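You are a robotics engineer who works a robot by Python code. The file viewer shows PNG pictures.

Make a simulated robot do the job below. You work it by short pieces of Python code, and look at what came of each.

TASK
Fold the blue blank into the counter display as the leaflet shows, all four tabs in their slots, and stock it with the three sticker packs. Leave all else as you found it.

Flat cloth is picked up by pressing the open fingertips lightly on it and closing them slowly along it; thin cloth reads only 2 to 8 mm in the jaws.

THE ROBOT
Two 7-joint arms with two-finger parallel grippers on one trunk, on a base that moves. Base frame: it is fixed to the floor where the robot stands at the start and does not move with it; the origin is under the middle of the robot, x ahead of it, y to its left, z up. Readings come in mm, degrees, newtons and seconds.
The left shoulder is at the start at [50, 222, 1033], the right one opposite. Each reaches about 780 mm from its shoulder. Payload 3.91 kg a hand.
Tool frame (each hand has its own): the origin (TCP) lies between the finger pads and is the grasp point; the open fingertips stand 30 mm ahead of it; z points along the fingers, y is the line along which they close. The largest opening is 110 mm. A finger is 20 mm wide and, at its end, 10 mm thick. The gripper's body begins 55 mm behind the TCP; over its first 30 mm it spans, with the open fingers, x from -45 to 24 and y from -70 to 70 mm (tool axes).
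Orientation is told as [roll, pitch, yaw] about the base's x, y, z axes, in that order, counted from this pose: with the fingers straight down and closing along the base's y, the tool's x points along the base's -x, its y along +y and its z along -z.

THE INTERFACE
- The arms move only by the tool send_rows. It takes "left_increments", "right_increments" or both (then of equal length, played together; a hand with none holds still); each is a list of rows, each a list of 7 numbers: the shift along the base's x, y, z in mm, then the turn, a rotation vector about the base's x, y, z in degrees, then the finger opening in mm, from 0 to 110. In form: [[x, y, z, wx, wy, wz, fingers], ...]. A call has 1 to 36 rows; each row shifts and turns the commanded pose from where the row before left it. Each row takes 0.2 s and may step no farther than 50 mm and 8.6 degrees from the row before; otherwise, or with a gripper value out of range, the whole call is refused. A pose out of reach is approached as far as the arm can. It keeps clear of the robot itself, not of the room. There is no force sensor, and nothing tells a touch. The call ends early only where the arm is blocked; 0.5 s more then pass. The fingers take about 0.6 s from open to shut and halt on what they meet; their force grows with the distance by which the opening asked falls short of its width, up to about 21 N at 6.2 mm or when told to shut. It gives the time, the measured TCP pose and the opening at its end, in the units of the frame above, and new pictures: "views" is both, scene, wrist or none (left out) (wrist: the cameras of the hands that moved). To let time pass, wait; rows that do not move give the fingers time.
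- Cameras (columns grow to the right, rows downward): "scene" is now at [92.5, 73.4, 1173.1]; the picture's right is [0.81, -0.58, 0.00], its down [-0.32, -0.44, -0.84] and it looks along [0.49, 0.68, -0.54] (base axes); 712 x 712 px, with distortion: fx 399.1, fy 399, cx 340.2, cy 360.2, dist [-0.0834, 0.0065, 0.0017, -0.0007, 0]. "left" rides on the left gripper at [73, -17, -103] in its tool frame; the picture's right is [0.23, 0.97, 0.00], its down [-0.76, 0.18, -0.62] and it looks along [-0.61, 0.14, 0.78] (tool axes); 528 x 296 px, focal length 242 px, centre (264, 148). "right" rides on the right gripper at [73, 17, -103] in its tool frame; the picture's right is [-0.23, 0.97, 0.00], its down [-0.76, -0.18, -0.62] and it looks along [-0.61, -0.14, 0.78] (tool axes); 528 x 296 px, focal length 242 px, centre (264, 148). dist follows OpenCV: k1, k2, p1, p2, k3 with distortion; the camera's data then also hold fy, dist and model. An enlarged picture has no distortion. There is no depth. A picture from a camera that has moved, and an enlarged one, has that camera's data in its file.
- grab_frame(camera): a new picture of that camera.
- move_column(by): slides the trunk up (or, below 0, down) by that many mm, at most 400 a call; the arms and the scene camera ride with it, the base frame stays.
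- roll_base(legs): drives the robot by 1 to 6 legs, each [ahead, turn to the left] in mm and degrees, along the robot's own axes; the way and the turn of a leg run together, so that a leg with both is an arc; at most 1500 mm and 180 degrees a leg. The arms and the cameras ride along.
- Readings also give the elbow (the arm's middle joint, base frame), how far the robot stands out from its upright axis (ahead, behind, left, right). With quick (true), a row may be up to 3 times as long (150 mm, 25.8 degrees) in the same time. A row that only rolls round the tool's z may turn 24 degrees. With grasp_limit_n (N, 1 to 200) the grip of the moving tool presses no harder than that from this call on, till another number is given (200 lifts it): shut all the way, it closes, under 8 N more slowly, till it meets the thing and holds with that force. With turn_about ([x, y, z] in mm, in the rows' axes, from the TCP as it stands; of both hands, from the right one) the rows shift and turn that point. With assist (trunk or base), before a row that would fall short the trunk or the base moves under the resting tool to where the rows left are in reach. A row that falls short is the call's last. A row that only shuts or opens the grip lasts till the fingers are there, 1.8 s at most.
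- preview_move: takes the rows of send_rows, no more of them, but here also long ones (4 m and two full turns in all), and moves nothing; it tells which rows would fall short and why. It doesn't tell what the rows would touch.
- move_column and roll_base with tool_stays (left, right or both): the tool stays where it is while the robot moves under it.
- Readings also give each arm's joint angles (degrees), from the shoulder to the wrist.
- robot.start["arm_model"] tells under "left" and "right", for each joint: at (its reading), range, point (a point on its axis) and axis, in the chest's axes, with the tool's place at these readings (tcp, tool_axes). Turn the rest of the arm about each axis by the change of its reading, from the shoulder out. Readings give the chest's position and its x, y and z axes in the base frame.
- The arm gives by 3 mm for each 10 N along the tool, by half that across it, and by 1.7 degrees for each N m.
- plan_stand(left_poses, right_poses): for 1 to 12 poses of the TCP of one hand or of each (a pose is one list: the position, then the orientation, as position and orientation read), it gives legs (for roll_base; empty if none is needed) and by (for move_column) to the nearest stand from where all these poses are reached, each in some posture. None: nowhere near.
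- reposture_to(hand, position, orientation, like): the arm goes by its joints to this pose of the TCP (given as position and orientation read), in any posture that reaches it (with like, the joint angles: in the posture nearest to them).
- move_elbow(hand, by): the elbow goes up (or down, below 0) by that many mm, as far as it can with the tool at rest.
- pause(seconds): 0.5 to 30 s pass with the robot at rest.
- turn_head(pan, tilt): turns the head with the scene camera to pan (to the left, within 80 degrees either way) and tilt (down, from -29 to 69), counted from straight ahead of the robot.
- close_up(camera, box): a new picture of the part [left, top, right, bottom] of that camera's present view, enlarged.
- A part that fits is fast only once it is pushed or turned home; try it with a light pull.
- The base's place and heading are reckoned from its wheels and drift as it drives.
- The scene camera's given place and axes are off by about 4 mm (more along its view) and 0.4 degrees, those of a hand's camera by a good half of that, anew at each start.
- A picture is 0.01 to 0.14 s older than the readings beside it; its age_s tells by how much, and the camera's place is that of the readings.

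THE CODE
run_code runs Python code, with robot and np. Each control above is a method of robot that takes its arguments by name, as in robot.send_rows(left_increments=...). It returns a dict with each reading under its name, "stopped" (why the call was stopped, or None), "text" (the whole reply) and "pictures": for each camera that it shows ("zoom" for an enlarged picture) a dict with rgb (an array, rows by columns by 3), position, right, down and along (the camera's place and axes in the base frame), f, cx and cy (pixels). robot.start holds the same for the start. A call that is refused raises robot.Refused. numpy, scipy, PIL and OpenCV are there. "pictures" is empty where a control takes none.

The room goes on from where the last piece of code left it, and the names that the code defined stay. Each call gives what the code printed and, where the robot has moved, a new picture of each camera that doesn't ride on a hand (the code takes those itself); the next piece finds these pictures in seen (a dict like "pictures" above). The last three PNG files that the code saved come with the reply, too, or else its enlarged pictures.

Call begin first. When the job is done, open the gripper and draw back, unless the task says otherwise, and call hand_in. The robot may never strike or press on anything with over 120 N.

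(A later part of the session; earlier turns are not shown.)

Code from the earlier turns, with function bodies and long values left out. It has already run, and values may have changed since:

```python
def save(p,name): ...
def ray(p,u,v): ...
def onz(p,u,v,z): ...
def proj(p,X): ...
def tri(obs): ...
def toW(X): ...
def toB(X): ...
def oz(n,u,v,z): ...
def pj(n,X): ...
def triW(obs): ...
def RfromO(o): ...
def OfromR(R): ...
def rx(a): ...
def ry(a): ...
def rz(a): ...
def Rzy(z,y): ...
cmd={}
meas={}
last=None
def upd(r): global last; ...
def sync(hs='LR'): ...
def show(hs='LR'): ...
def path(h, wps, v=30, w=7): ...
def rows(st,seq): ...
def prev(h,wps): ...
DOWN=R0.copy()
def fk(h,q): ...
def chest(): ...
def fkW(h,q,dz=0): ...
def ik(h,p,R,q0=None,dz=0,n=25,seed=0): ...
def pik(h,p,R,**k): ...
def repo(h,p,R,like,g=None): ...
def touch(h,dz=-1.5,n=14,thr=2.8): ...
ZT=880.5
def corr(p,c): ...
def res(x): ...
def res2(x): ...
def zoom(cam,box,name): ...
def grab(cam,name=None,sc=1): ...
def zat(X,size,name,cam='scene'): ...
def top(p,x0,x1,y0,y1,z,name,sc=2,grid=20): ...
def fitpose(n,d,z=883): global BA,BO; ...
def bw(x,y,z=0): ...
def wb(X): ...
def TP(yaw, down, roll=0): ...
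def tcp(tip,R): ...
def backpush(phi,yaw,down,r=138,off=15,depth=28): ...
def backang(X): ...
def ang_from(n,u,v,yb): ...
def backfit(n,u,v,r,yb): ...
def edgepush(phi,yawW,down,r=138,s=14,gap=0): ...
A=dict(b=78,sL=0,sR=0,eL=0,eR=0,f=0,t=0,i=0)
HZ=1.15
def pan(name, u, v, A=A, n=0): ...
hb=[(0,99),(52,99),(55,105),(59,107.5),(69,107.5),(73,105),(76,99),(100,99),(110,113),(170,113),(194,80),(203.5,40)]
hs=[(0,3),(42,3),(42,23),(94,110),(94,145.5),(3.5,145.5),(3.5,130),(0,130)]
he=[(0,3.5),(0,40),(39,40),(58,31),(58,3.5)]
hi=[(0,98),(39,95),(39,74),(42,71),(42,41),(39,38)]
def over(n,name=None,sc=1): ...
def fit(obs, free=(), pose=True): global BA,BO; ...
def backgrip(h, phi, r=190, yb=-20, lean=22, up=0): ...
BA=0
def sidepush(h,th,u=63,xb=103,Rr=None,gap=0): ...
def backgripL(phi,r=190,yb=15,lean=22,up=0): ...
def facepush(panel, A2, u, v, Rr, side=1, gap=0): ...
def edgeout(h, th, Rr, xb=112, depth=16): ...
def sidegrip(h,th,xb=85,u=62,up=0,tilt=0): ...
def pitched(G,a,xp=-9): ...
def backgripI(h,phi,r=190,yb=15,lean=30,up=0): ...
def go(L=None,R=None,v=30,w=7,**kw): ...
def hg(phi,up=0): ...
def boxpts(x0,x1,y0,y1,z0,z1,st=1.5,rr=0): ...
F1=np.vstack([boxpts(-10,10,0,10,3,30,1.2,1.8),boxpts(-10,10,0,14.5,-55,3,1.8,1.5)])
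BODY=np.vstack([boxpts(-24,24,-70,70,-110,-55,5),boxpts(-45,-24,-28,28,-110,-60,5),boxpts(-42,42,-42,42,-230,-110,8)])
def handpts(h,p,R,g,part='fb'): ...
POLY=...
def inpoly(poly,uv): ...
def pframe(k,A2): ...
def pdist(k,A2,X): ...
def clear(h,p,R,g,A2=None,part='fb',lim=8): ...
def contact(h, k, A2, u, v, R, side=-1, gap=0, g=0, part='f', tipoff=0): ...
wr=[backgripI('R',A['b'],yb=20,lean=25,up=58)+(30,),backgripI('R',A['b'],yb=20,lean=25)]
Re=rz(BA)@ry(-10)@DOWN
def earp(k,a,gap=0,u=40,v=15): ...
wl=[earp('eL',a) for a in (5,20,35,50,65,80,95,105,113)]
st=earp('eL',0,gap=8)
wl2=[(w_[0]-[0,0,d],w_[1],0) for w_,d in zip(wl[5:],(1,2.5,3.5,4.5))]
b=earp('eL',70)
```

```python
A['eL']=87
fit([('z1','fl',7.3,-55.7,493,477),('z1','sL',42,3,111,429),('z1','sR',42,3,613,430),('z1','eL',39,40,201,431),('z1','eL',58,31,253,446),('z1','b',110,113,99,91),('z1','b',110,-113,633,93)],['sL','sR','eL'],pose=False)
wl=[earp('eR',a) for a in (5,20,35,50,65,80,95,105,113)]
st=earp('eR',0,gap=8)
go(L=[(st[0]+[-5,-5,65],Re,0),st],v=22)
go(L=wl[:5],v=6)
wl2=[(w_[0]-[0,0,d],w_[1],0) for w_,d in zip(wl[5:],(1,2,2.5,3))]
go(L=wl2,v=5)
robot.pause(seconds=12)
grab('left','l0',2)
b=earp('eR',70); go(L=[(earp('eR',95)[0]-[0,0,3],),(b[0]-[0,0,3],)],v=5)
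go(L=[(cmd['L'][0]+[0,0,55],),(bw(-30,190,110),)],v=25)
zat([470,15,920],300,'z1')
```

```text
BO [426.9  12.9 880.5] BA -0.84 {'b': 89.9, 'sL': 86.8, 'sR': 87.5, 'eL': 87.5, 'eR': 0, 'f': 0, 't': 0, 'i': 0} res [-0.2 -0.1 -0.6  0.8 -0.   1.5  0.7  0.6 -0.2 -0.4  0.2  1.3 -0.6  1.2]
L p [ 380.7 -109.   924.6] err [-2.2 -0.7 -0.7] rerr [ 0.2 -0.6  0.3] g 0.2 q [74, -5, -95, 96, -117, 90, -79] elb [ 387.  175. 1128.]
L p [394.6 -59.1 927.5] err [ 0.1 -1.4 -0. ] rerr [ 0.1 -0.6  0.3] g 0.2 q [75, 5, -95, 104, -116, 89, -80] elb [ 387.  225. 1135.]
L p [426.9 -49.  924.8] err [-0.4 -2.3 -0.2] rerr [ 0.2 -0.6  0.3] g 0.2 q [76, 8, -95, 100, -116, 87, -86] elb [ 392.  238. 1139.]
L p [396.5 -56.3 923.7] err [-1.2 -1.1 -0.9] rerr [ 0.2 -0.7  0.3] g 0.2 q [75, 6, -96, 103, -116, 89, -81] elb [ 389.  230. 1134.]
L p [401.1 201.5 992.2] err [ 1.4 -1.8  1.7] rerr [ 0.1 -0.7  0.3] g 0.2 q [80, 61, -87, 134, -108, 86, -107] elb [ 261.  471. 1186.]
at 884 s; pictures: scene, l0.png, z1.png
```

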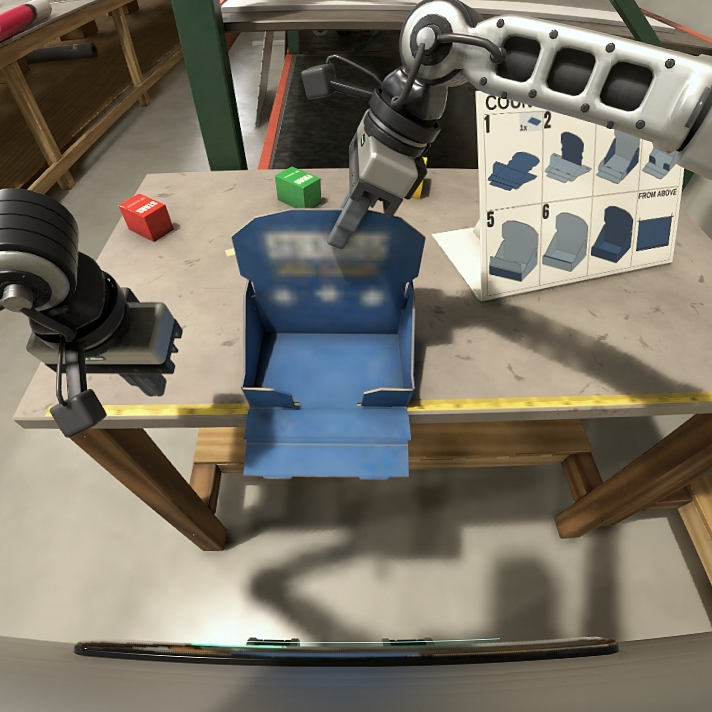

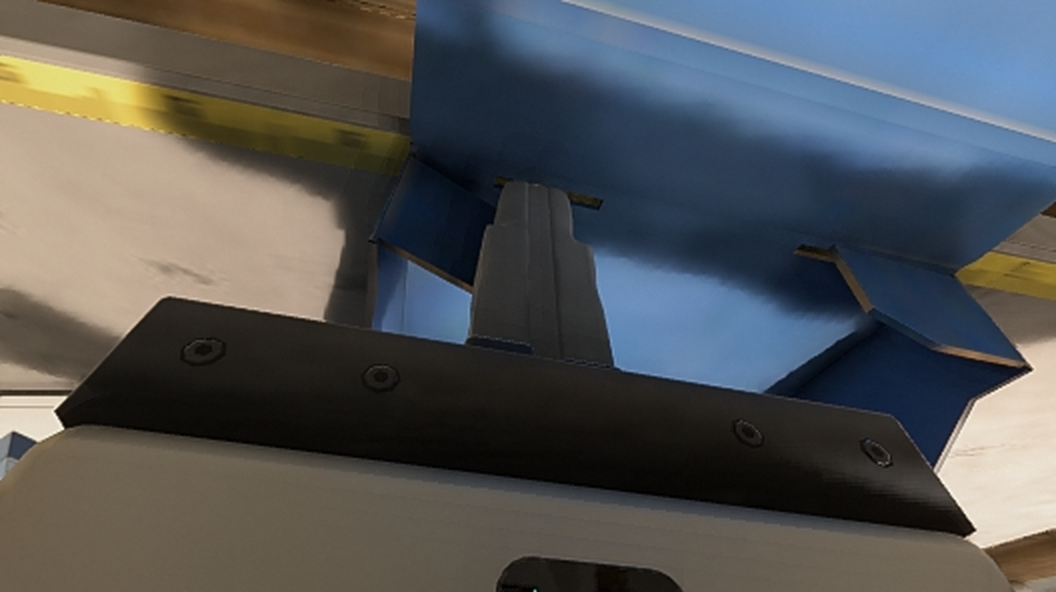

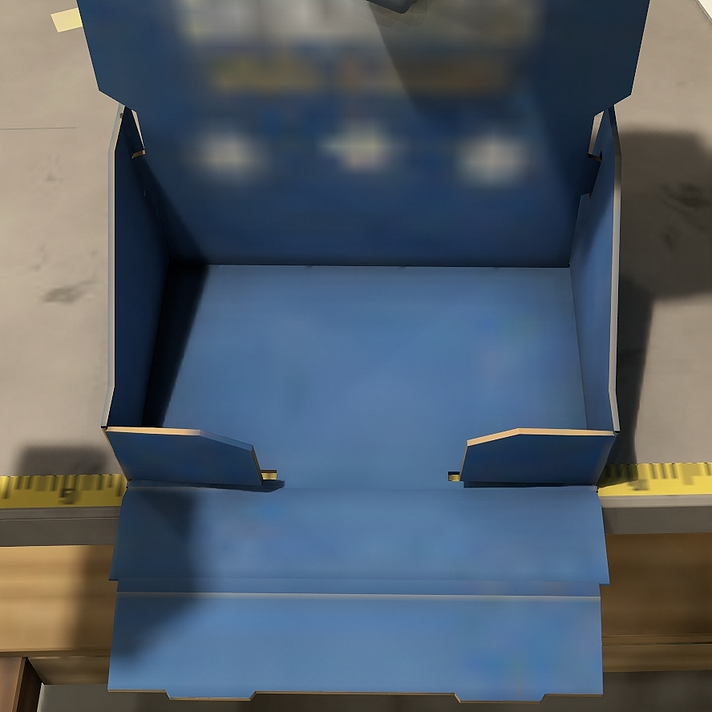

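```python
A['eR']=88
fit([('z1','fl',130,99,170,264),('z1','fl',130,-99,571,267),('z1','f',43,102,109,580),('z1','f',43,-102,610,582),('z1','sL',42,3,110,427),('z1','sR',42,3,614,431),('z1','eL',39,40,199,430),('z1','eR',39,40,520,430),('z1','eL',58,31,251,444),('z1','eR',58,31,469,441),('z1','b',110,113,99,91),('z1','b',110,-113,633,93)],['sL','sR','eL','eR'])
go(R=[(None,None,28)])
go(R=[backgripI('R',90,yb=20,lean=25,up=60)],v=15)
go(R=[([520,-170,1110],TP(88,50),0),sidepush('R',86,u=64,gap=35),sidepush('R',86,u=64,gap=3)],L=[(bw(40,210,130),TP(-110,60)),sidepush('L',86,u=64,gap=35),sidepush('L',86,u=64,gap=3)],v=20)
go(R=[sidepush('R',91,u=64)],L=[sidepush('L',91,u=64)],v=2)
upd(robot.pause(seconds=1)); show()
go(L=[sidepush('L',90,u=64,gap=20)],R=[sidepush('R',90,u=64,gap=20)],v=4)
zat([470,15,920],300,'z1')
```

```text
BO [427.4  13.3 880.5] BA -1.02 {'b': 89.9, 'sL': 86.2, 'sR': 86.5, 'eL': 87.0, 'eR': 89.3, 'f': 0, 't': 0, 'i': 0} res [ 1.  -0.9 -1.1 -1.   0.9 -0.9 -0.3  0.1 -0.8  0.8 -0.4  0.7  0.8  0.3
 -0.2  0.1 -0.1 -0.1  0.6 -0.1  0.5  0.8 -1.   1.3]
R p [ 558.3   -8.8 1067.7] err [-0.5  0.1 -1.4] rerr [-0.1 -0.  -0.2] g 28.5 q [95, 22, -92, 79, -71, 70, -35] elb [ 381. -319. 1238.]
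R p [ 555.8  -34.2 1125.8] err [-1.   0.1 -0.2] rerr [-0.2 -0.4  0.2] g 28.5 q [100, 26, -89, 80, -68, 76, -36] elb [ 374. -334. 1262.]
L p [536.6 150.9 950.8] err [ 1.1 -1.6  0.6] rerr [0.2 0.  0. ] g 0.2 q [53, 53, -71, 84, -43, 51, -86] elb [ 266.  447. 1102.]
R p [ 530.1 -129.7  951. ] err [-0.4 -0.1  0.8] rerr [-0.1  0.1 -0. ] g 0.0 q [58, 52, -78, 88, -41, 44, -85] elb [ 267. -448. 1112.]
L p [535.2 144.9 951.3] err [-0.1  1.   0.7] rerr [ 0.3 -0.   0.1] g 0.2 q [53, 52, -71, 85, -43, 50, -85] elb [ 265.  448. 1101.]
R p [ 530.7 -123.1  951.4] err [ 0.1 -2.1  0.8] rerr [-0.1  0.1 -0.1] g 0.0 q [58, 51, -78, 88, -41, 43, -84] elb [ 270. -441. 1109.]
L p [535.2 144.9 951.3] err [-0.1  1.   0.7] rerr [ 0.3 -0.   0.1] g 0.2 q [53, 52, -71, 85, -43, 50, -85] elb [ 265.  448. 1101.]
R p [ 530.7 -123.1  951.4] err [ 0.1 -2.1  0.8] rerr [-0.2  0.1 -0. ] g 0.0 q [58, 51, -78, 88, -41, 43, -84] elb [ 270. -441. 1109.]
L p [535.7 166.  951.8] err [-0.   1.   1.2] rerr [0.2 0.1 0. ] g 0.2 q [53, 54, -70, 84, -42, 53, -87] elb [ 260.  450. 1102.]
R p [ 528.2 -144.3  951.7] err [-2.1 -2.2  1.1] rerr [-0.1  0.1 -0.2] g 0.0 q [57, 54, -77, 88, -40, 45, -86] elb [ 264. -452. 1112.]
at 894 s; pictures: scene, z1.png
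```

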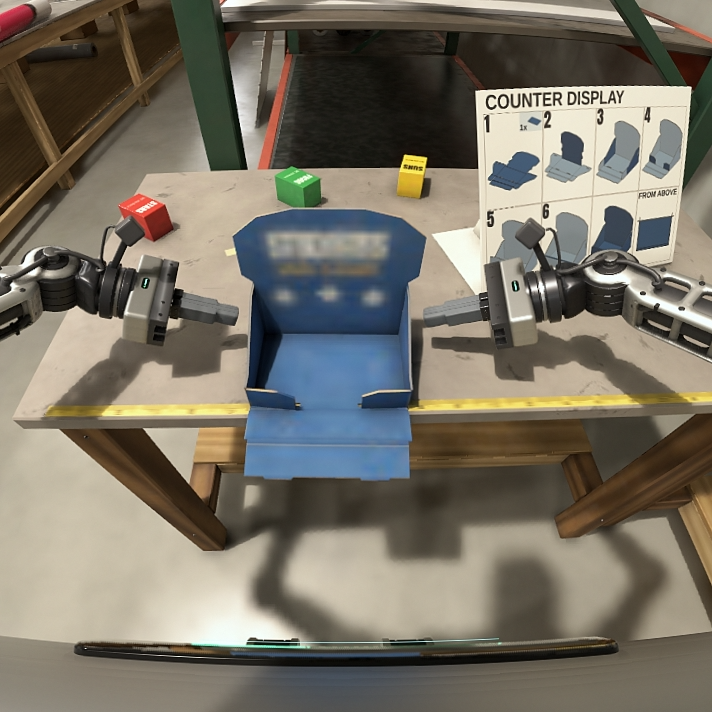

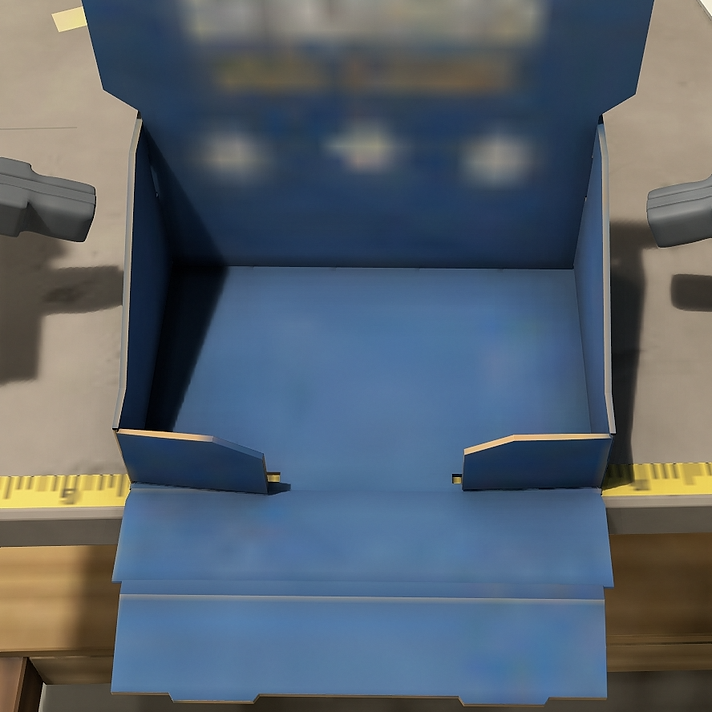

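```python
A.update(sL=90,sR=90)
fit([('z1','fl',130,99,174,265),('z1','fl',130,-99,574,269),('z1','f',43,102,112,581),('z1','f',43,-102,614,586),('z1','sL',42,3,121,429),('z1','sR',42,3,607,433),('z1','eL',39,40,212,435),('z1','eR',39,40,515,435),('z1','eL',58,31,265,452),('z1','eR',58,31,463,448),('z1','b',110,113,103,91),('z1','b',110,-113,636,94)],['sL','sR','eL','eR'])
for nm,uv in dict(c1=(365,490),c2L=(121,581),c2R=(604,586),c3L=(120,595),c3R=(604,600),endL=(111,691),endR=(607,696),tabL=(215,699),tabR=(506,702),slot0=(275,472),slot1=(275,483)).items(): print(nm,wb(oz('z1',*uv,ZT+2.3)))
RpinD=rz(BA)@DOWN
pp=tcp(bw(62,-22,-1.5),RpinD); print('R pin',clear('R',pp,RpinD,0,dict(A,f=90),lim=20)); pik('R',pp,RpinD,q0=[89,27,-104,92,-90,73,-115])
Rw=TP(-48,18)
for a in (0,15,30,45,60,75,90):
    w_=contact('L','f',dict(A,f=a),30,84,Rw); print(a,wb(w_[0]+30*Rw[:,2]),clear('L',*w_,dict(A,f=a),lim=12)); pik('L',*w_[:2],q0=last['left_joint angles'])
```

```text
BO [426.5  12.6 880.5] BA -1.15 {'b': 89.9, 'sL': 91.6, 'sR': 91.9, 'eL': 87.6, 'eR': 90.4, 'f': 0, 't': 0, 'i': 0} res [ 0.6 -0.9 -0.7 -1.3  0.8 -0.7 -0.6 -0.6 -0.1  0.6 -0.   0.8  1.   0.5
 -0.9  0.2 -1.1 -0.4  1.2 -0.1  0.3  1.2 -0.4  1.6]
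c1 [0.5 0.4 2.3]
c2L [-43.7  99.    2.3]
c2R [-43.6 -98.4   2.3]
c3L [-49.9  98.4   2.3]
c3R [-49.8 -97.8   2.3]
endL [-90.1  95.6   2.3]
endR [-89.8 -95.3   2.3]
tabL [-92.8  55.1   2.3]
tabR [-92.6 -56.4   2.3]
slot0 [ 9.1 39.9  2.3]
slot1 [ 3.5 39.5  2.3]
R pin {'sR': 5.6, 'fl': -1.0, 'table': 0.0}
R margin 36 [82, 13, -102, 85, -96, 76, -105] elb [ 391. -273. 1171.]
0 [-30.   84.  -17.4] {'f': -0.0, 't': -0.8, 'i': -1.1, 'table': 11.4}
L margin 23 [3, 62, -60, 121, -77, -13, -67] elb [ 124.  475. 1058.]
15 [-32.9  84.   -5.6] {'f': -0.1, 't': 0.9, 'i': 1.3}
L margin 21 [4, 63, -61, 123, -71, -14, -71] elb [ 126.  479. 1067.]
30 [-32.7  84.    4.5] {'f': -0.0, 't': 2.0, 'i': 4.2}
L margin 19 [6, 65, -62, 125, -67, -15, -75] elb [ 130.  483. 1074.]
45 [-30.7  84.   12.9] {'f': -0.0, 't': 3.8, 'i': 7.4}
L margin 17 [8, 66, -63, 127, -63, -16, -77] elb [ 133.  485. 1079.]
60 [-26.1  84.   20.8] {'f': 0.0, 't': 4.6, 'i': 8.9}
L margin 16 [11, 67, -65, 128, -59, -16, -80] elb [ 138.  487. 1084.]
75 [-18.8  84.   27.2] {'eL': 11.8, 'f': -0.0, 't': 4.0, 'i': 9.5}
L margin 16 [14, 67, -66, 128, -55, -16, -82] elb [ 145.  488. 1087.]
90 [-9.5 84.  31.1] {'sL': 8.9, 'eL': 2.5, 'f': -0.0, 't': 2.6, 'i': 9.1}
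L margin 16 [17, 67, -68, 128, -52, -16, -83] elb [ 152.  487. 1089.]
at 894 s; pictures: none, as the robot has not moved
```

```python
A.update(sL=90.3,sR=90.3)
Rw=TP(-52,18)
w0=contact('L','f',dict(A,f=0),30,85,Rw,gap=4)
pre=(w0[0]-45*np.array([Rw[0,2],Rw[1,2],0]),Rw,0); print(clear('L',*w0,lim=15),clear('L',*pre,lim=15))
go(R=[(cmd['R'][0]+[-20,-20,70],),(bw(40,-130,170),rz(45)@DOWN),(tcp(bw(58,-12,130),RpinD),RpinD),(tcp(bw(60,-12,10),RpinD),)],
   L=[(cmd['L'][0]+[-30,40,30],),(pre[0]+[0,20,70],Rw),pre],v=20)
go(R=[(tcp(bw(60,-12,-2),RpinD),)],v=3)
go(L=[w0],v=8)
zat([410,60,900],300,'z1'); grab('left','l',2)
```

```text
{'f': 3.7, 't': 2.9, 'i': 1.7, 'table': 11.1} {}
L p [356.2 152.4 866.8] err [ 2.  -1.9 -1.9] rerr [ 0.3  0.2 -0.3] g 0.2 q [-19, 61, -35, 120, 6, 8, -156] elb [  68.  478. 1064.]
R p [487.9  -0.7 922.1] err [ 1.6 -0.1  1.6] rerr [-0.2  0.   0.2] g 0.0 q [78, 12, -94, 85, -101, 83, -106] elb [ 389. -267. 1152.]
R p [487.5  -1.5 913.3] err [ 1.3 -0.8  4.8] rerr [-0.1 -0.1  0.3] g 0.0 q [77, 12, -94, 84, -102, 82, -106] elb [ 384. -268. 1149.]
L p [382.  121.5 868.3] err [ 1.4  0.8 -0.4] rerr [ 0.3  0.2 -0.1] g 0.2 q [-7, 57, -44, 118, 5, 1, -153] elb [ 100.  467. 1042.]
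at 906 s; pictures: scene, z1.png, l.png
```

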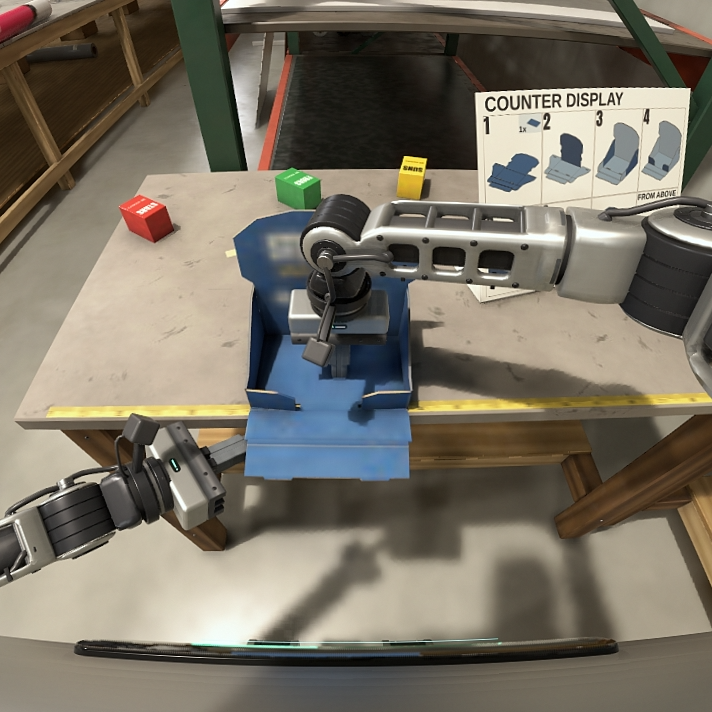

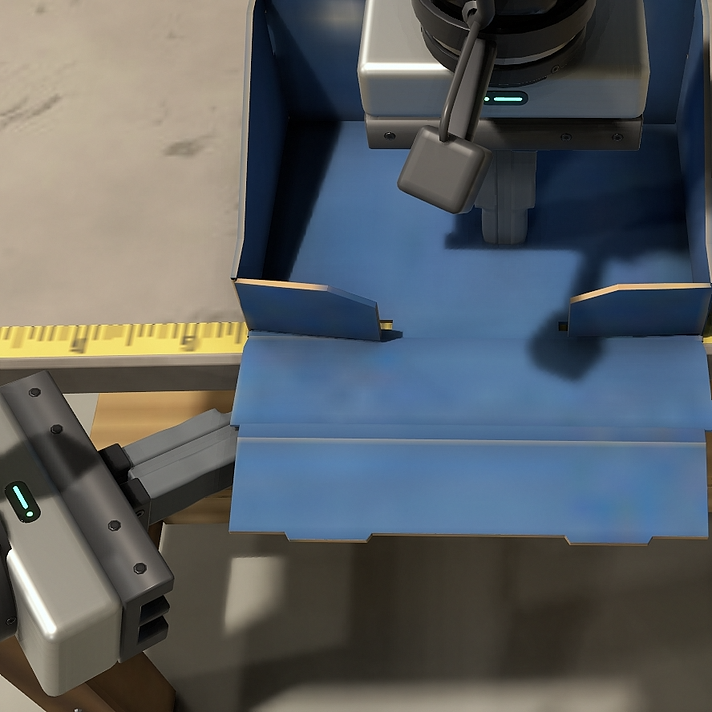

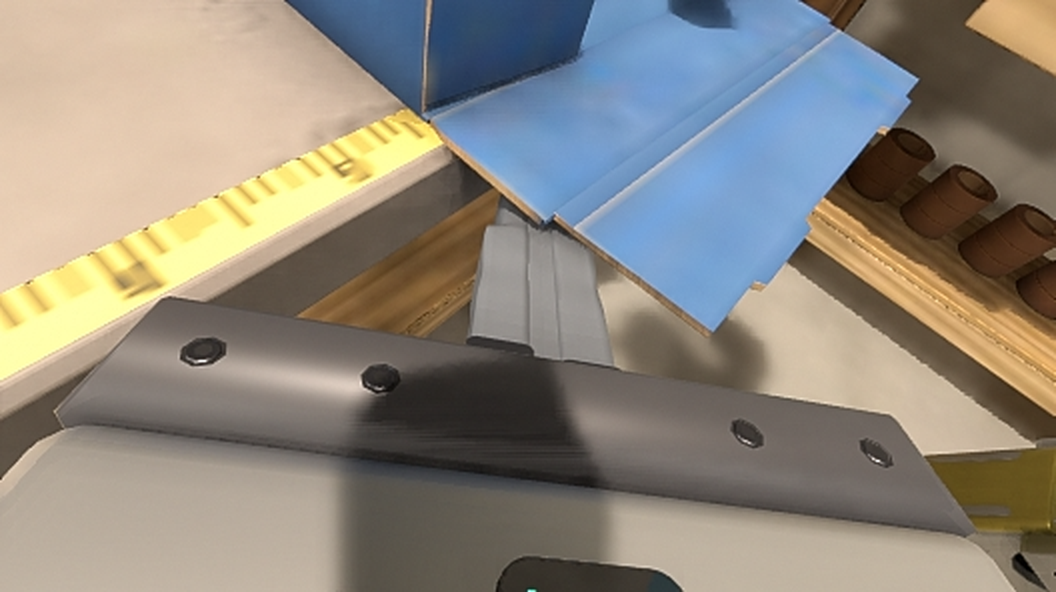

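```python
def wallp(a,gap=0,u=30): return contact('L','f',dict(A,f=a),u,85,Rw,gap=gap)
go(L=[wallp(a) for a in (0,10,20,30,40,50,60)],v=4)
zat([410,40,900],300,'z1'); grab('left','l',2); show('R')
```

```text
L p [385.3 121.2 908.8] err [ 1.   0.6 -1.6] rerr [ 0.7  0.6 -0.2] g 0.2 q [-5, 62, -43, 126, 7, -4, -150] elb [ 107.  479. 1063.]
R p [488.6  -0.2 919.8] err [ 2.4  0.4 11.3] rerr [ 0.4 -0.1 -0.1] g 0.0 q [78, 12, -94, 85, -102, 82, -106] elb [ 387. -272. 1150.]
at 909 s; pictures: scene, z1.png, l.png
```

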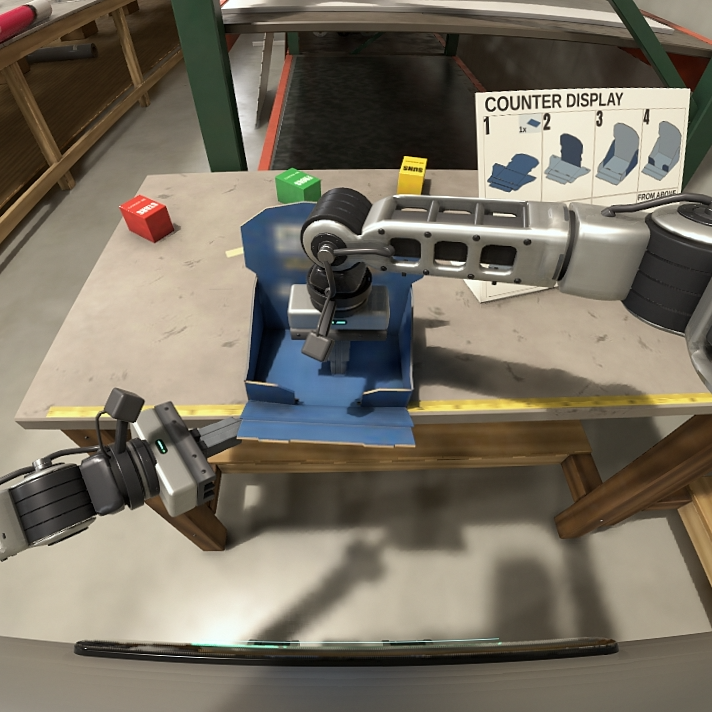

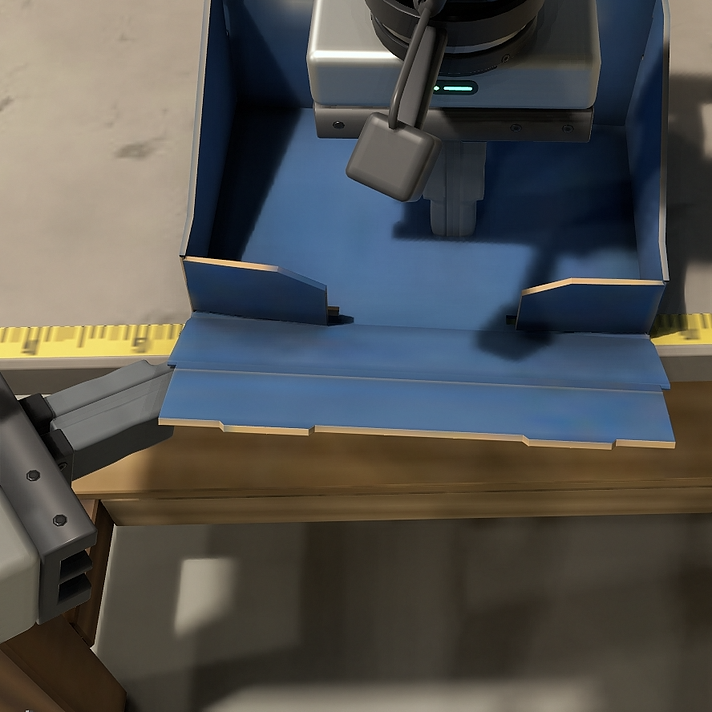

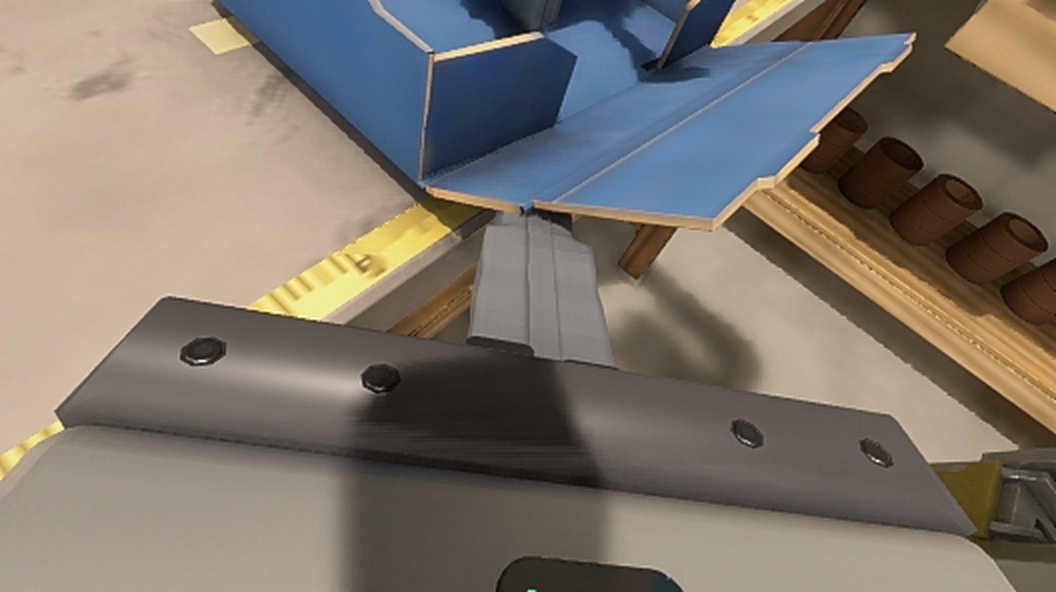

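```python
upd(robot.pause(seconds=5)); show()
zat([410,40,900],300,'z1'); grab('left','l',2); zoom('left',[180,40,320,130],'l0')
```

```text
L p [383.6 120.8 909.2] err [-0.7  0.3 -1.2] rerr [ 0.6  0.6 -0.2] g 0.2 q [-5, 62, -43, 126, 7, -4, -150] elb [ 106.  481. 1063.]
R p [487.5   0.3 918.5] err [ 1.2  1.  10. ] rerr [ 0.3 -0.2  0.1] g 0.0 q [78, 12, -94, 85, -102, 82, -106] elb [ 387. -266. 1148.]
at 914 s; pictures: scene, z1.png, l.png, l0.png
```

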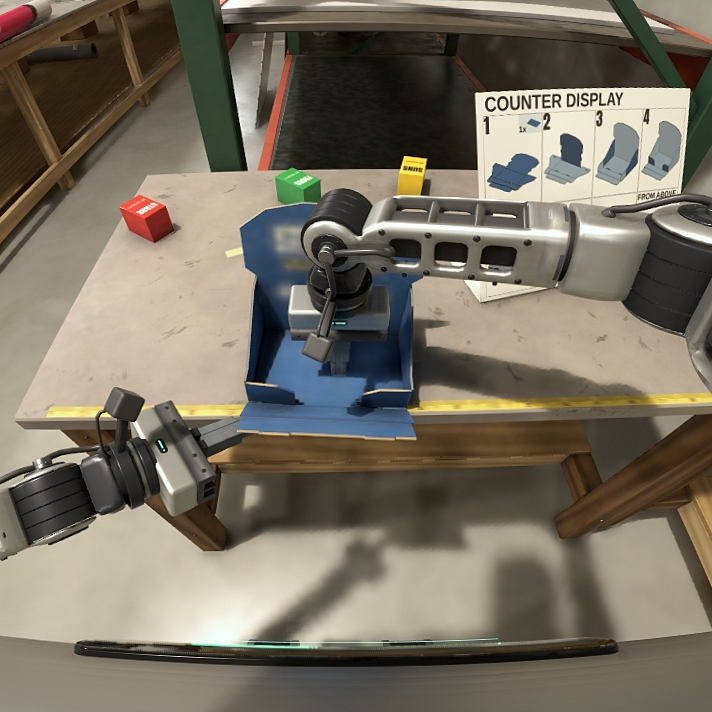

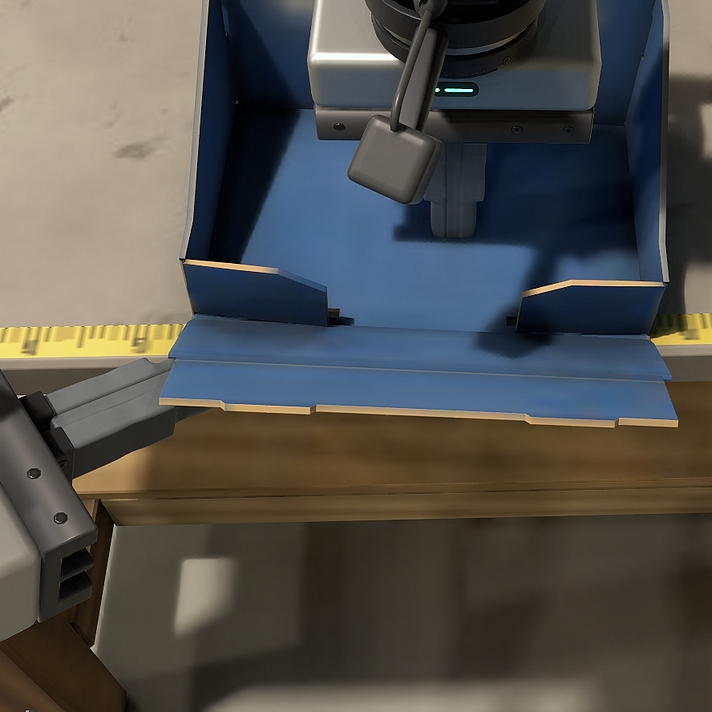

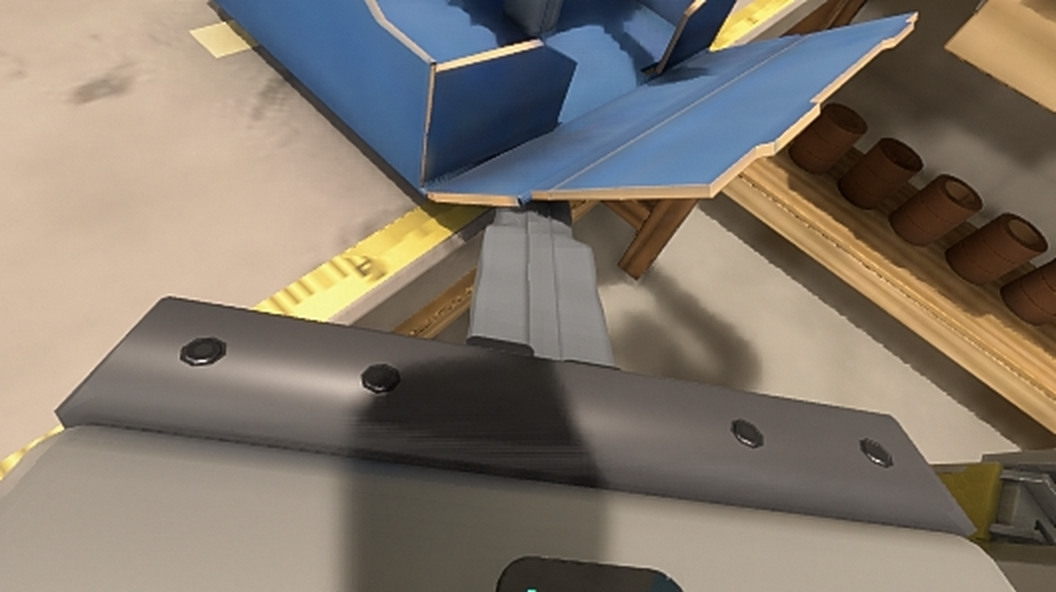

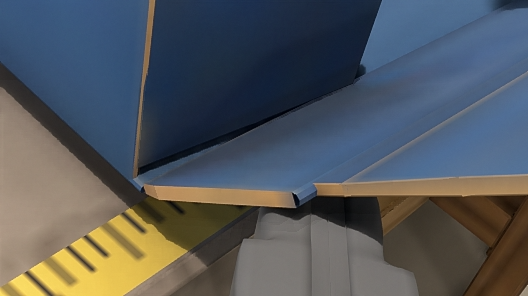

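```python
go(L=[(cmd['L'][0]+[0,0,-12],)],v=3)
upd(robot.pause(seconds=1)); show()
zat([430,15,900],260,'z1'); grab('left','l',2)
```

```text
L p [384.8 120.8 898.2] err [ 0.5  0.2 -0.2] rerr [ 0.3  0.3 -0.3] g 0.2 q [-6, 60, -44, 124, 6, -2, -150] elb [ 103.  474. 1058.]
L p [384.9 120.6 898.2] err [ 0.6  0.1 -0.2] rerr [ 0.3  0.3 -0.3] g 0.2 q [-6, 60, -44, 124, 6, -2, -150] elb [ 104.  473. 1053.]
R p [487.   -0.7 914.3] err [ 0.8 -0.1  5.8] rerr [-0.1 -0.3  0. ] g 0.0 q [77, 12, -94, 84, -102, 82, -106] elb [ 387. -271. 1146.]
at 916 s; pictures: scene, z1.png, l.png
```

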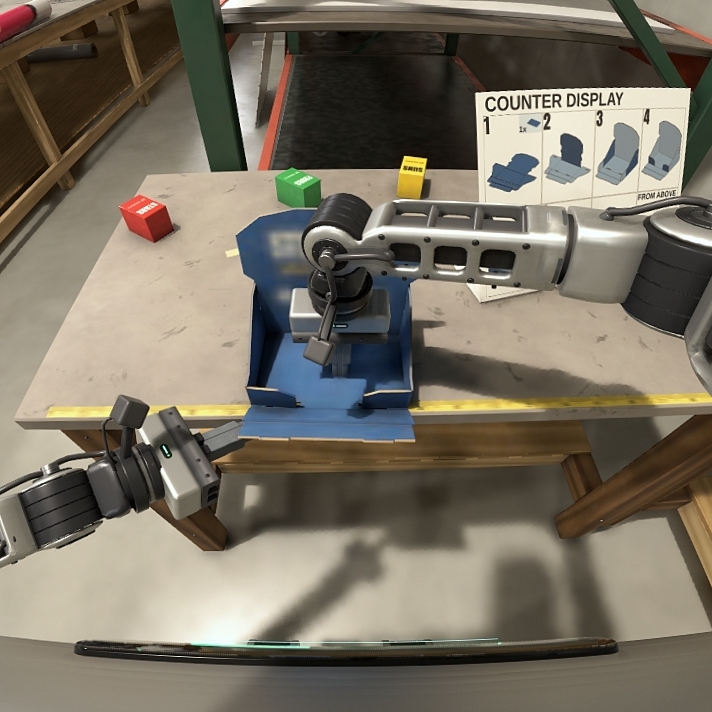

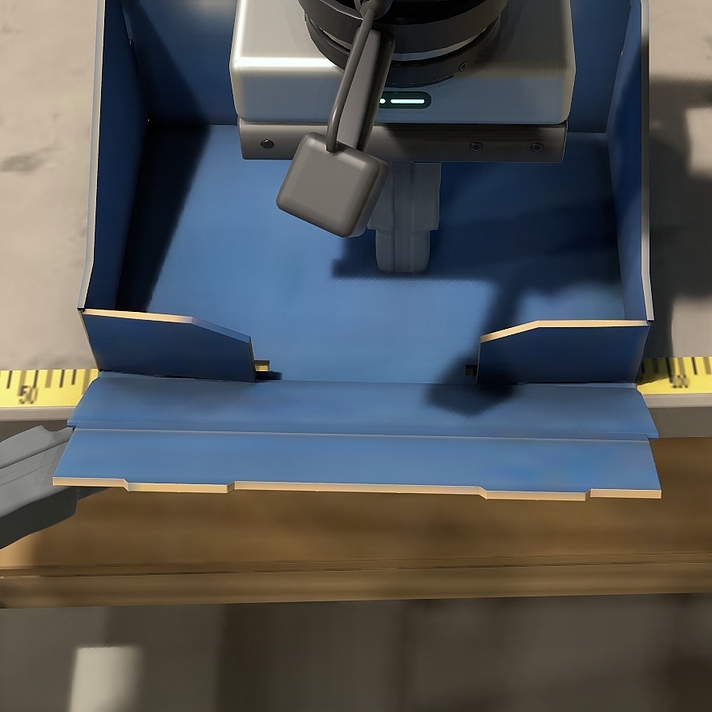

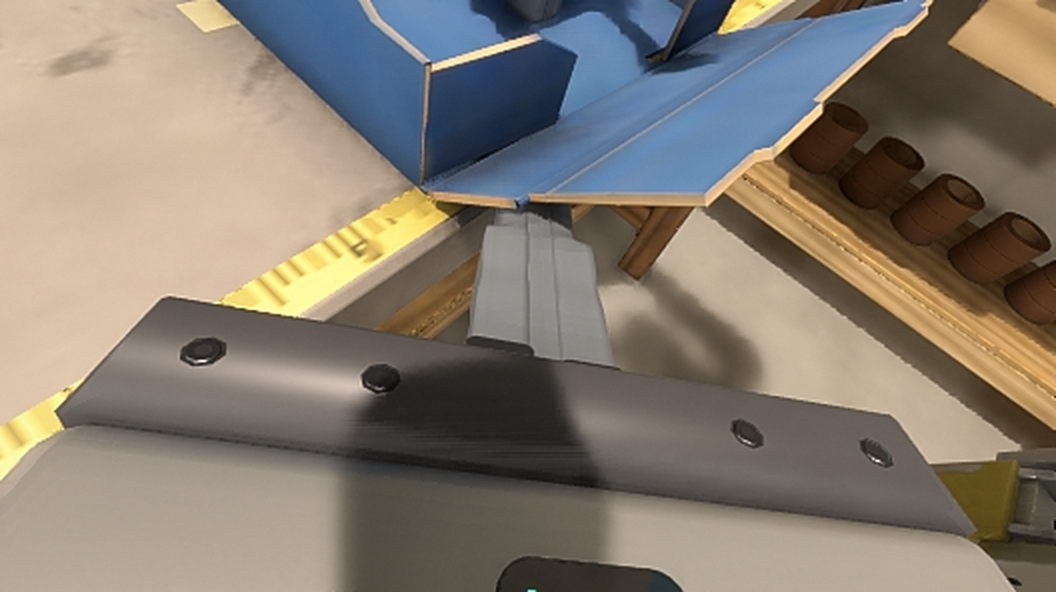

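```python
A['f']=45
fit([('z1','fl',130,99,152,124),('z1','f',43,102,68,424),('z1','f',43,-102,657,435),('z1','sL',42,3,86,309),('z1','sR',42,3,646,321),('z1','eL',39,40,191,319),('z1','eR',39,40,538,323),('z1','eL',58,31,249,339),('z1','eR',58,31,481,340),('z1','i',40,95,54,477),('z1','i',40,-95,661,491),('z1','fl',0,101,100,371),('z1','fl',0,-101,637,384)],['sL','sR','eL','eR','f','t'])
o,B=pframe('f',A); Q=(handpts('L',meas['L'][0],meas['L'][1],0,'f')-o)@B; Q=Q[inpoly(POLY['f'],Q[:,:2])]; print(Q[np.argsort(-Q[:,2])[:3]])
for a in (0,20,40,60,80):
    w_=wallp(a); o,B=pframe('f',dict(A,f=a)); Q=(handpts('L',*w_,'f')-o)@B; Q=Q[inpoly(POLY['f'],Q[:,:2])]; print(a,Q[np.argmax(Q[:,2])])
over('l','lo',2)
```

```text
BO [429.6  12.  880.5] BA -1.69 {'b': 89.9, 'sL': 90.3, 'sR': 90.9, 'eL': 85.2, 'eR': 86.9, 'f': 35.5, 't': 4.5, 'i': 0} res [ 0.4 -1.6  1.  -0.1 -0.5 -0.1  0.2  0.2 -0.5 -0.6  0.4  0.3 -0.2  0.3
 -0.8 -0.3  0.9 -0.2  0.2  0.3 -1.  -0.4  0.6  2.  -0.8  0.7]
[[27.6 89.4  1. ]
 [28.4 90.2  1. ]
 [27.  90.   0.9]]
0 [ 42.  101.4  -1.1]
20 [ 37.5 101.7  -1.1]
40 [30.2 89.2 -1.1]
60 [34.  89.8 -1.1]
80 [36.7 89.4 -1.2]
at 916 s; pictures: lo.png
```

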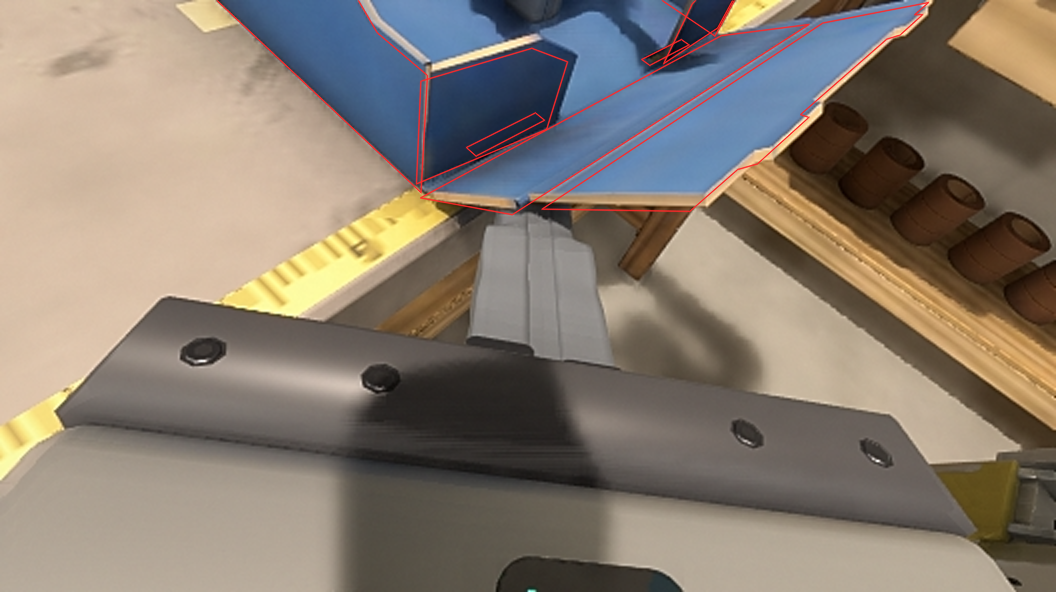

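```python
def fixed(h,k,A2,u,v,R,gap=0,side=-1):
    # the finger's foremost point goes on (u,v) of panel k
    o,B=pframe(k,A2); X=handpts(h,np.zeros(3),R,0,'f'); X=X[(X@R[:,2])>5]; d=-side*(X@B[:,2]); w=np.exp((d-d.max())/0.4); c=(X*w[:,None]).sum(0)/w.sum(); c=c+(-side*B[:,2])*(d.max()+side*(c@B[:,2]))
    return (o+B@[u,v,side*(HZ+gap)]-c,R,0)
BO=np.array([429,12.3,ZT]);BA=-1.5;A['t']=0
Rw=TP(-48,14)
for a in (25,40,60,80,90):
    w_=fixed('L','f',dict(A,f=a),37,88,Rw); print(a,wb(w_[0]),clear('L',*w_,dict(A,f=a),lim=10))
go(L=[fixed('L','f',dict(A,f=24),30,88,Rw,gap=2),fixed('L','f',dict(A,f=26),38,88,Rw,gap=2)],v=4)
for a,u in [(38,38),(46,37.5),(54,37),(62,36.5)]:
    go(L=[fixed('L','f',dict(A,f=a),u,88,Rw)],v=2,quiet=True); upd(robot.pause(seconds=2)); print(a,'L',meas['L'][0]-cmd['L'][0],'R',meas['R'][0]-cmd['R'][0])
    if meas['R'][0][2]-cmd['R'][0][2]>7.5: break
zat([430,15,900],260,'z1'); grab('left','l',2)
```

```text
25 [-57.9 100.7  11.6] {'f': 0.0, 't': 0.8, 'i': 1.9}
40 [-56.1 103.3  21.3] {'f': -0.0, 't': 2.0, 'i': 4.6}
60 [-47.2 103.6  30.6] {'f': 0.0, 't': 3.2, 'i': 7.9}
80 [-35.5 103.6  36.1] {'eL': 8.3, 'f': 0.0, 't': 3.5, 'i': 9.9}
90 [-29.1 103.4  38.2] {'eL': 1.9, 'f': 0.0, 't': 2.8, 'i': 9.5}
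L p [373.  113.  891.2] err [ 1.3 -2.1 -0.3] rerr [ 0.   0.3 -0.3] g 0.2 q [-18, 52, -34, 123, 1, 0, -153] elb [  59.  449. 1029.]
38 L [ 0.8 -0.2 -1.5] R [2.4 0.9 5.9]
46 L [ 0.3 -0.6  0.9] R [ 2.5 -0.2  7.4]
54 L [ 1.   0.2 -0.6] R [ 1.3 -0.2  5.5]
62 L [ 1.4 -0.4 -0.5] R [ 1.6 -0.8  5.2]
at 929 s; pictures: scene, z1.png, l.png
```

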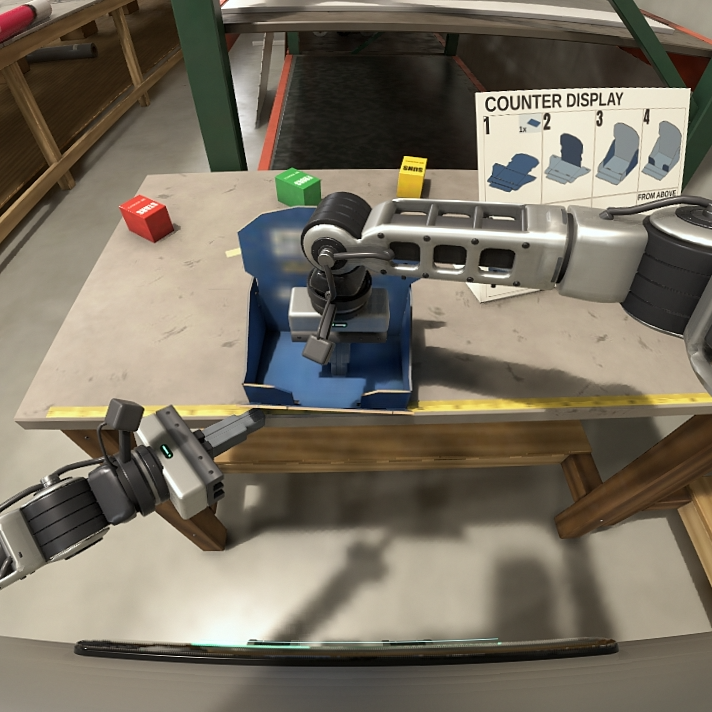

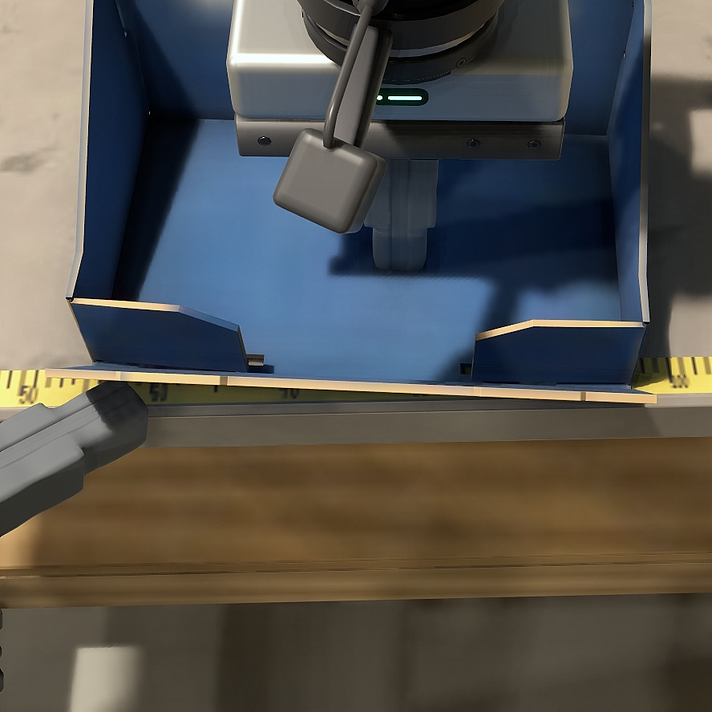

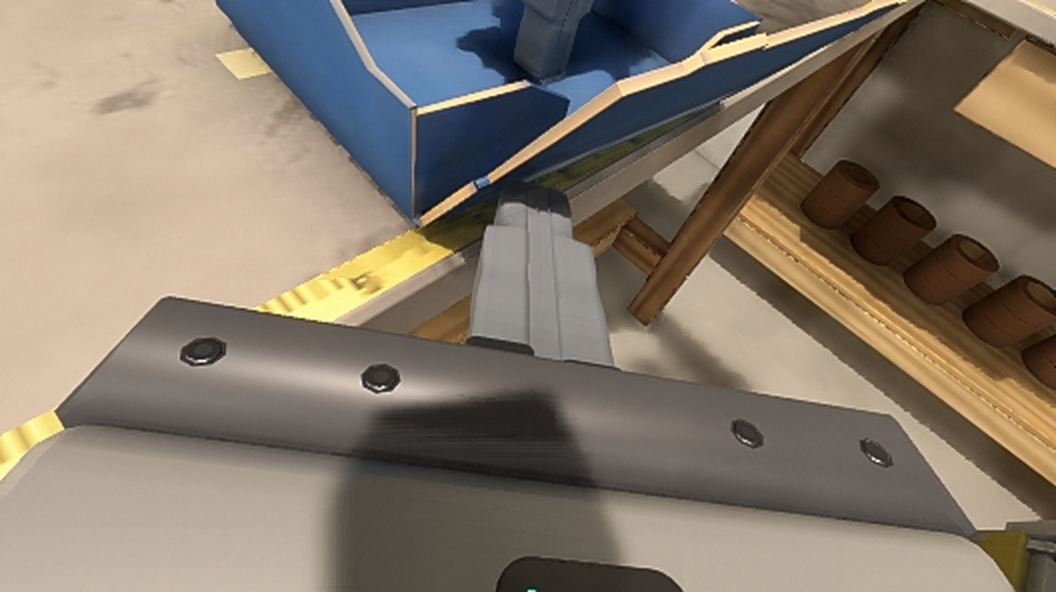

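```python
A['f']=60
fit([('z1','fl',130,99,148,117),('z1','sL',42,3,73,297),('z1','sR',42,3,643,322),('z1','eL',39,40,180,308),('z1','eR',39,40,534,323),('z1','eL',58,31,240,329),('z1','eR',58,31,476,339),('z1','i',40,95,47,371),('z1','i',40,-95,657,398),('z1','fl',0,-101,635,386),('z1','fl',9.5,38,262,354)],['sL','sR','eL','eR','f'])
zat(bw(130,101,64),120,'z2'); zoom('left',[190,30,330,130],'l0')
```

```text
BO [430.9  14.  880.5] BA -2.53 {'b': 89.9, 'sL': 87.2, 'sR': 90.0, 'eL': 86.0, 'eR': 86.1, 'f': 57.4, 't': 0, 'i': 0} res [ 2.5 -0.5  1.1  2.2 -0.8 -0.8  0.2  0.7 -0.1  0.1 -1.3 -0.7  1.2 -0.2
  0.   1.3 -1.7 -1.4 -2.1  0.2  1.1 -0.1]
at 929 s; pictures: z2.png, l0.png
```

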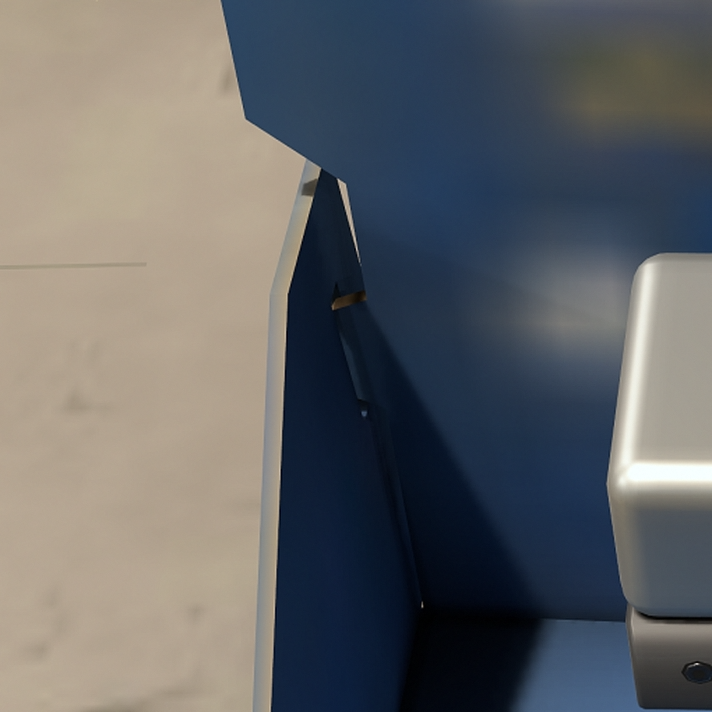

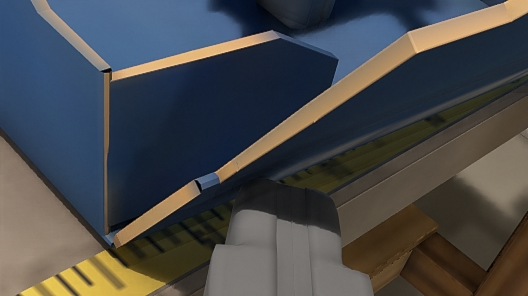

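```python
BO=np.array([430.2,13.5,ZT]);BA=-2.3
for a,u in [(68,35),(75,34),(82,33),(87,32.5)]:
    go(L=[fixed('L','f',dict(A,f=a),u,88,Rw)],v=2,quiet=True); upd(robot.pause(seconds=2)); print(a,'L',meas['L'][0]-cmd['L'][0],'R',meas['R'][0]-cmd['R'][0])
    if meas['R'][0][2]-cmd['R'][0][2]>7.5: break
upd(robot.pause(seconds=6))
zat([440,15,910],280,'z1'); grab('left','l',2)
```

```text
68 L [ 0.5 -0.6  0. ] R [3.2 0.1 4.9]
75 L [ 0.4 -0.5 -0.2] R [3.2 0.1 4.7]
82 L [-0.3  0.  -0.1] R [ 3.3 -0.2  5.7]
87 L [ 1.8 -0.2 -1.6] R [ 3.3 -0.3  5.2]
at 947 s; pictures: scene, z1.png, l.png
```

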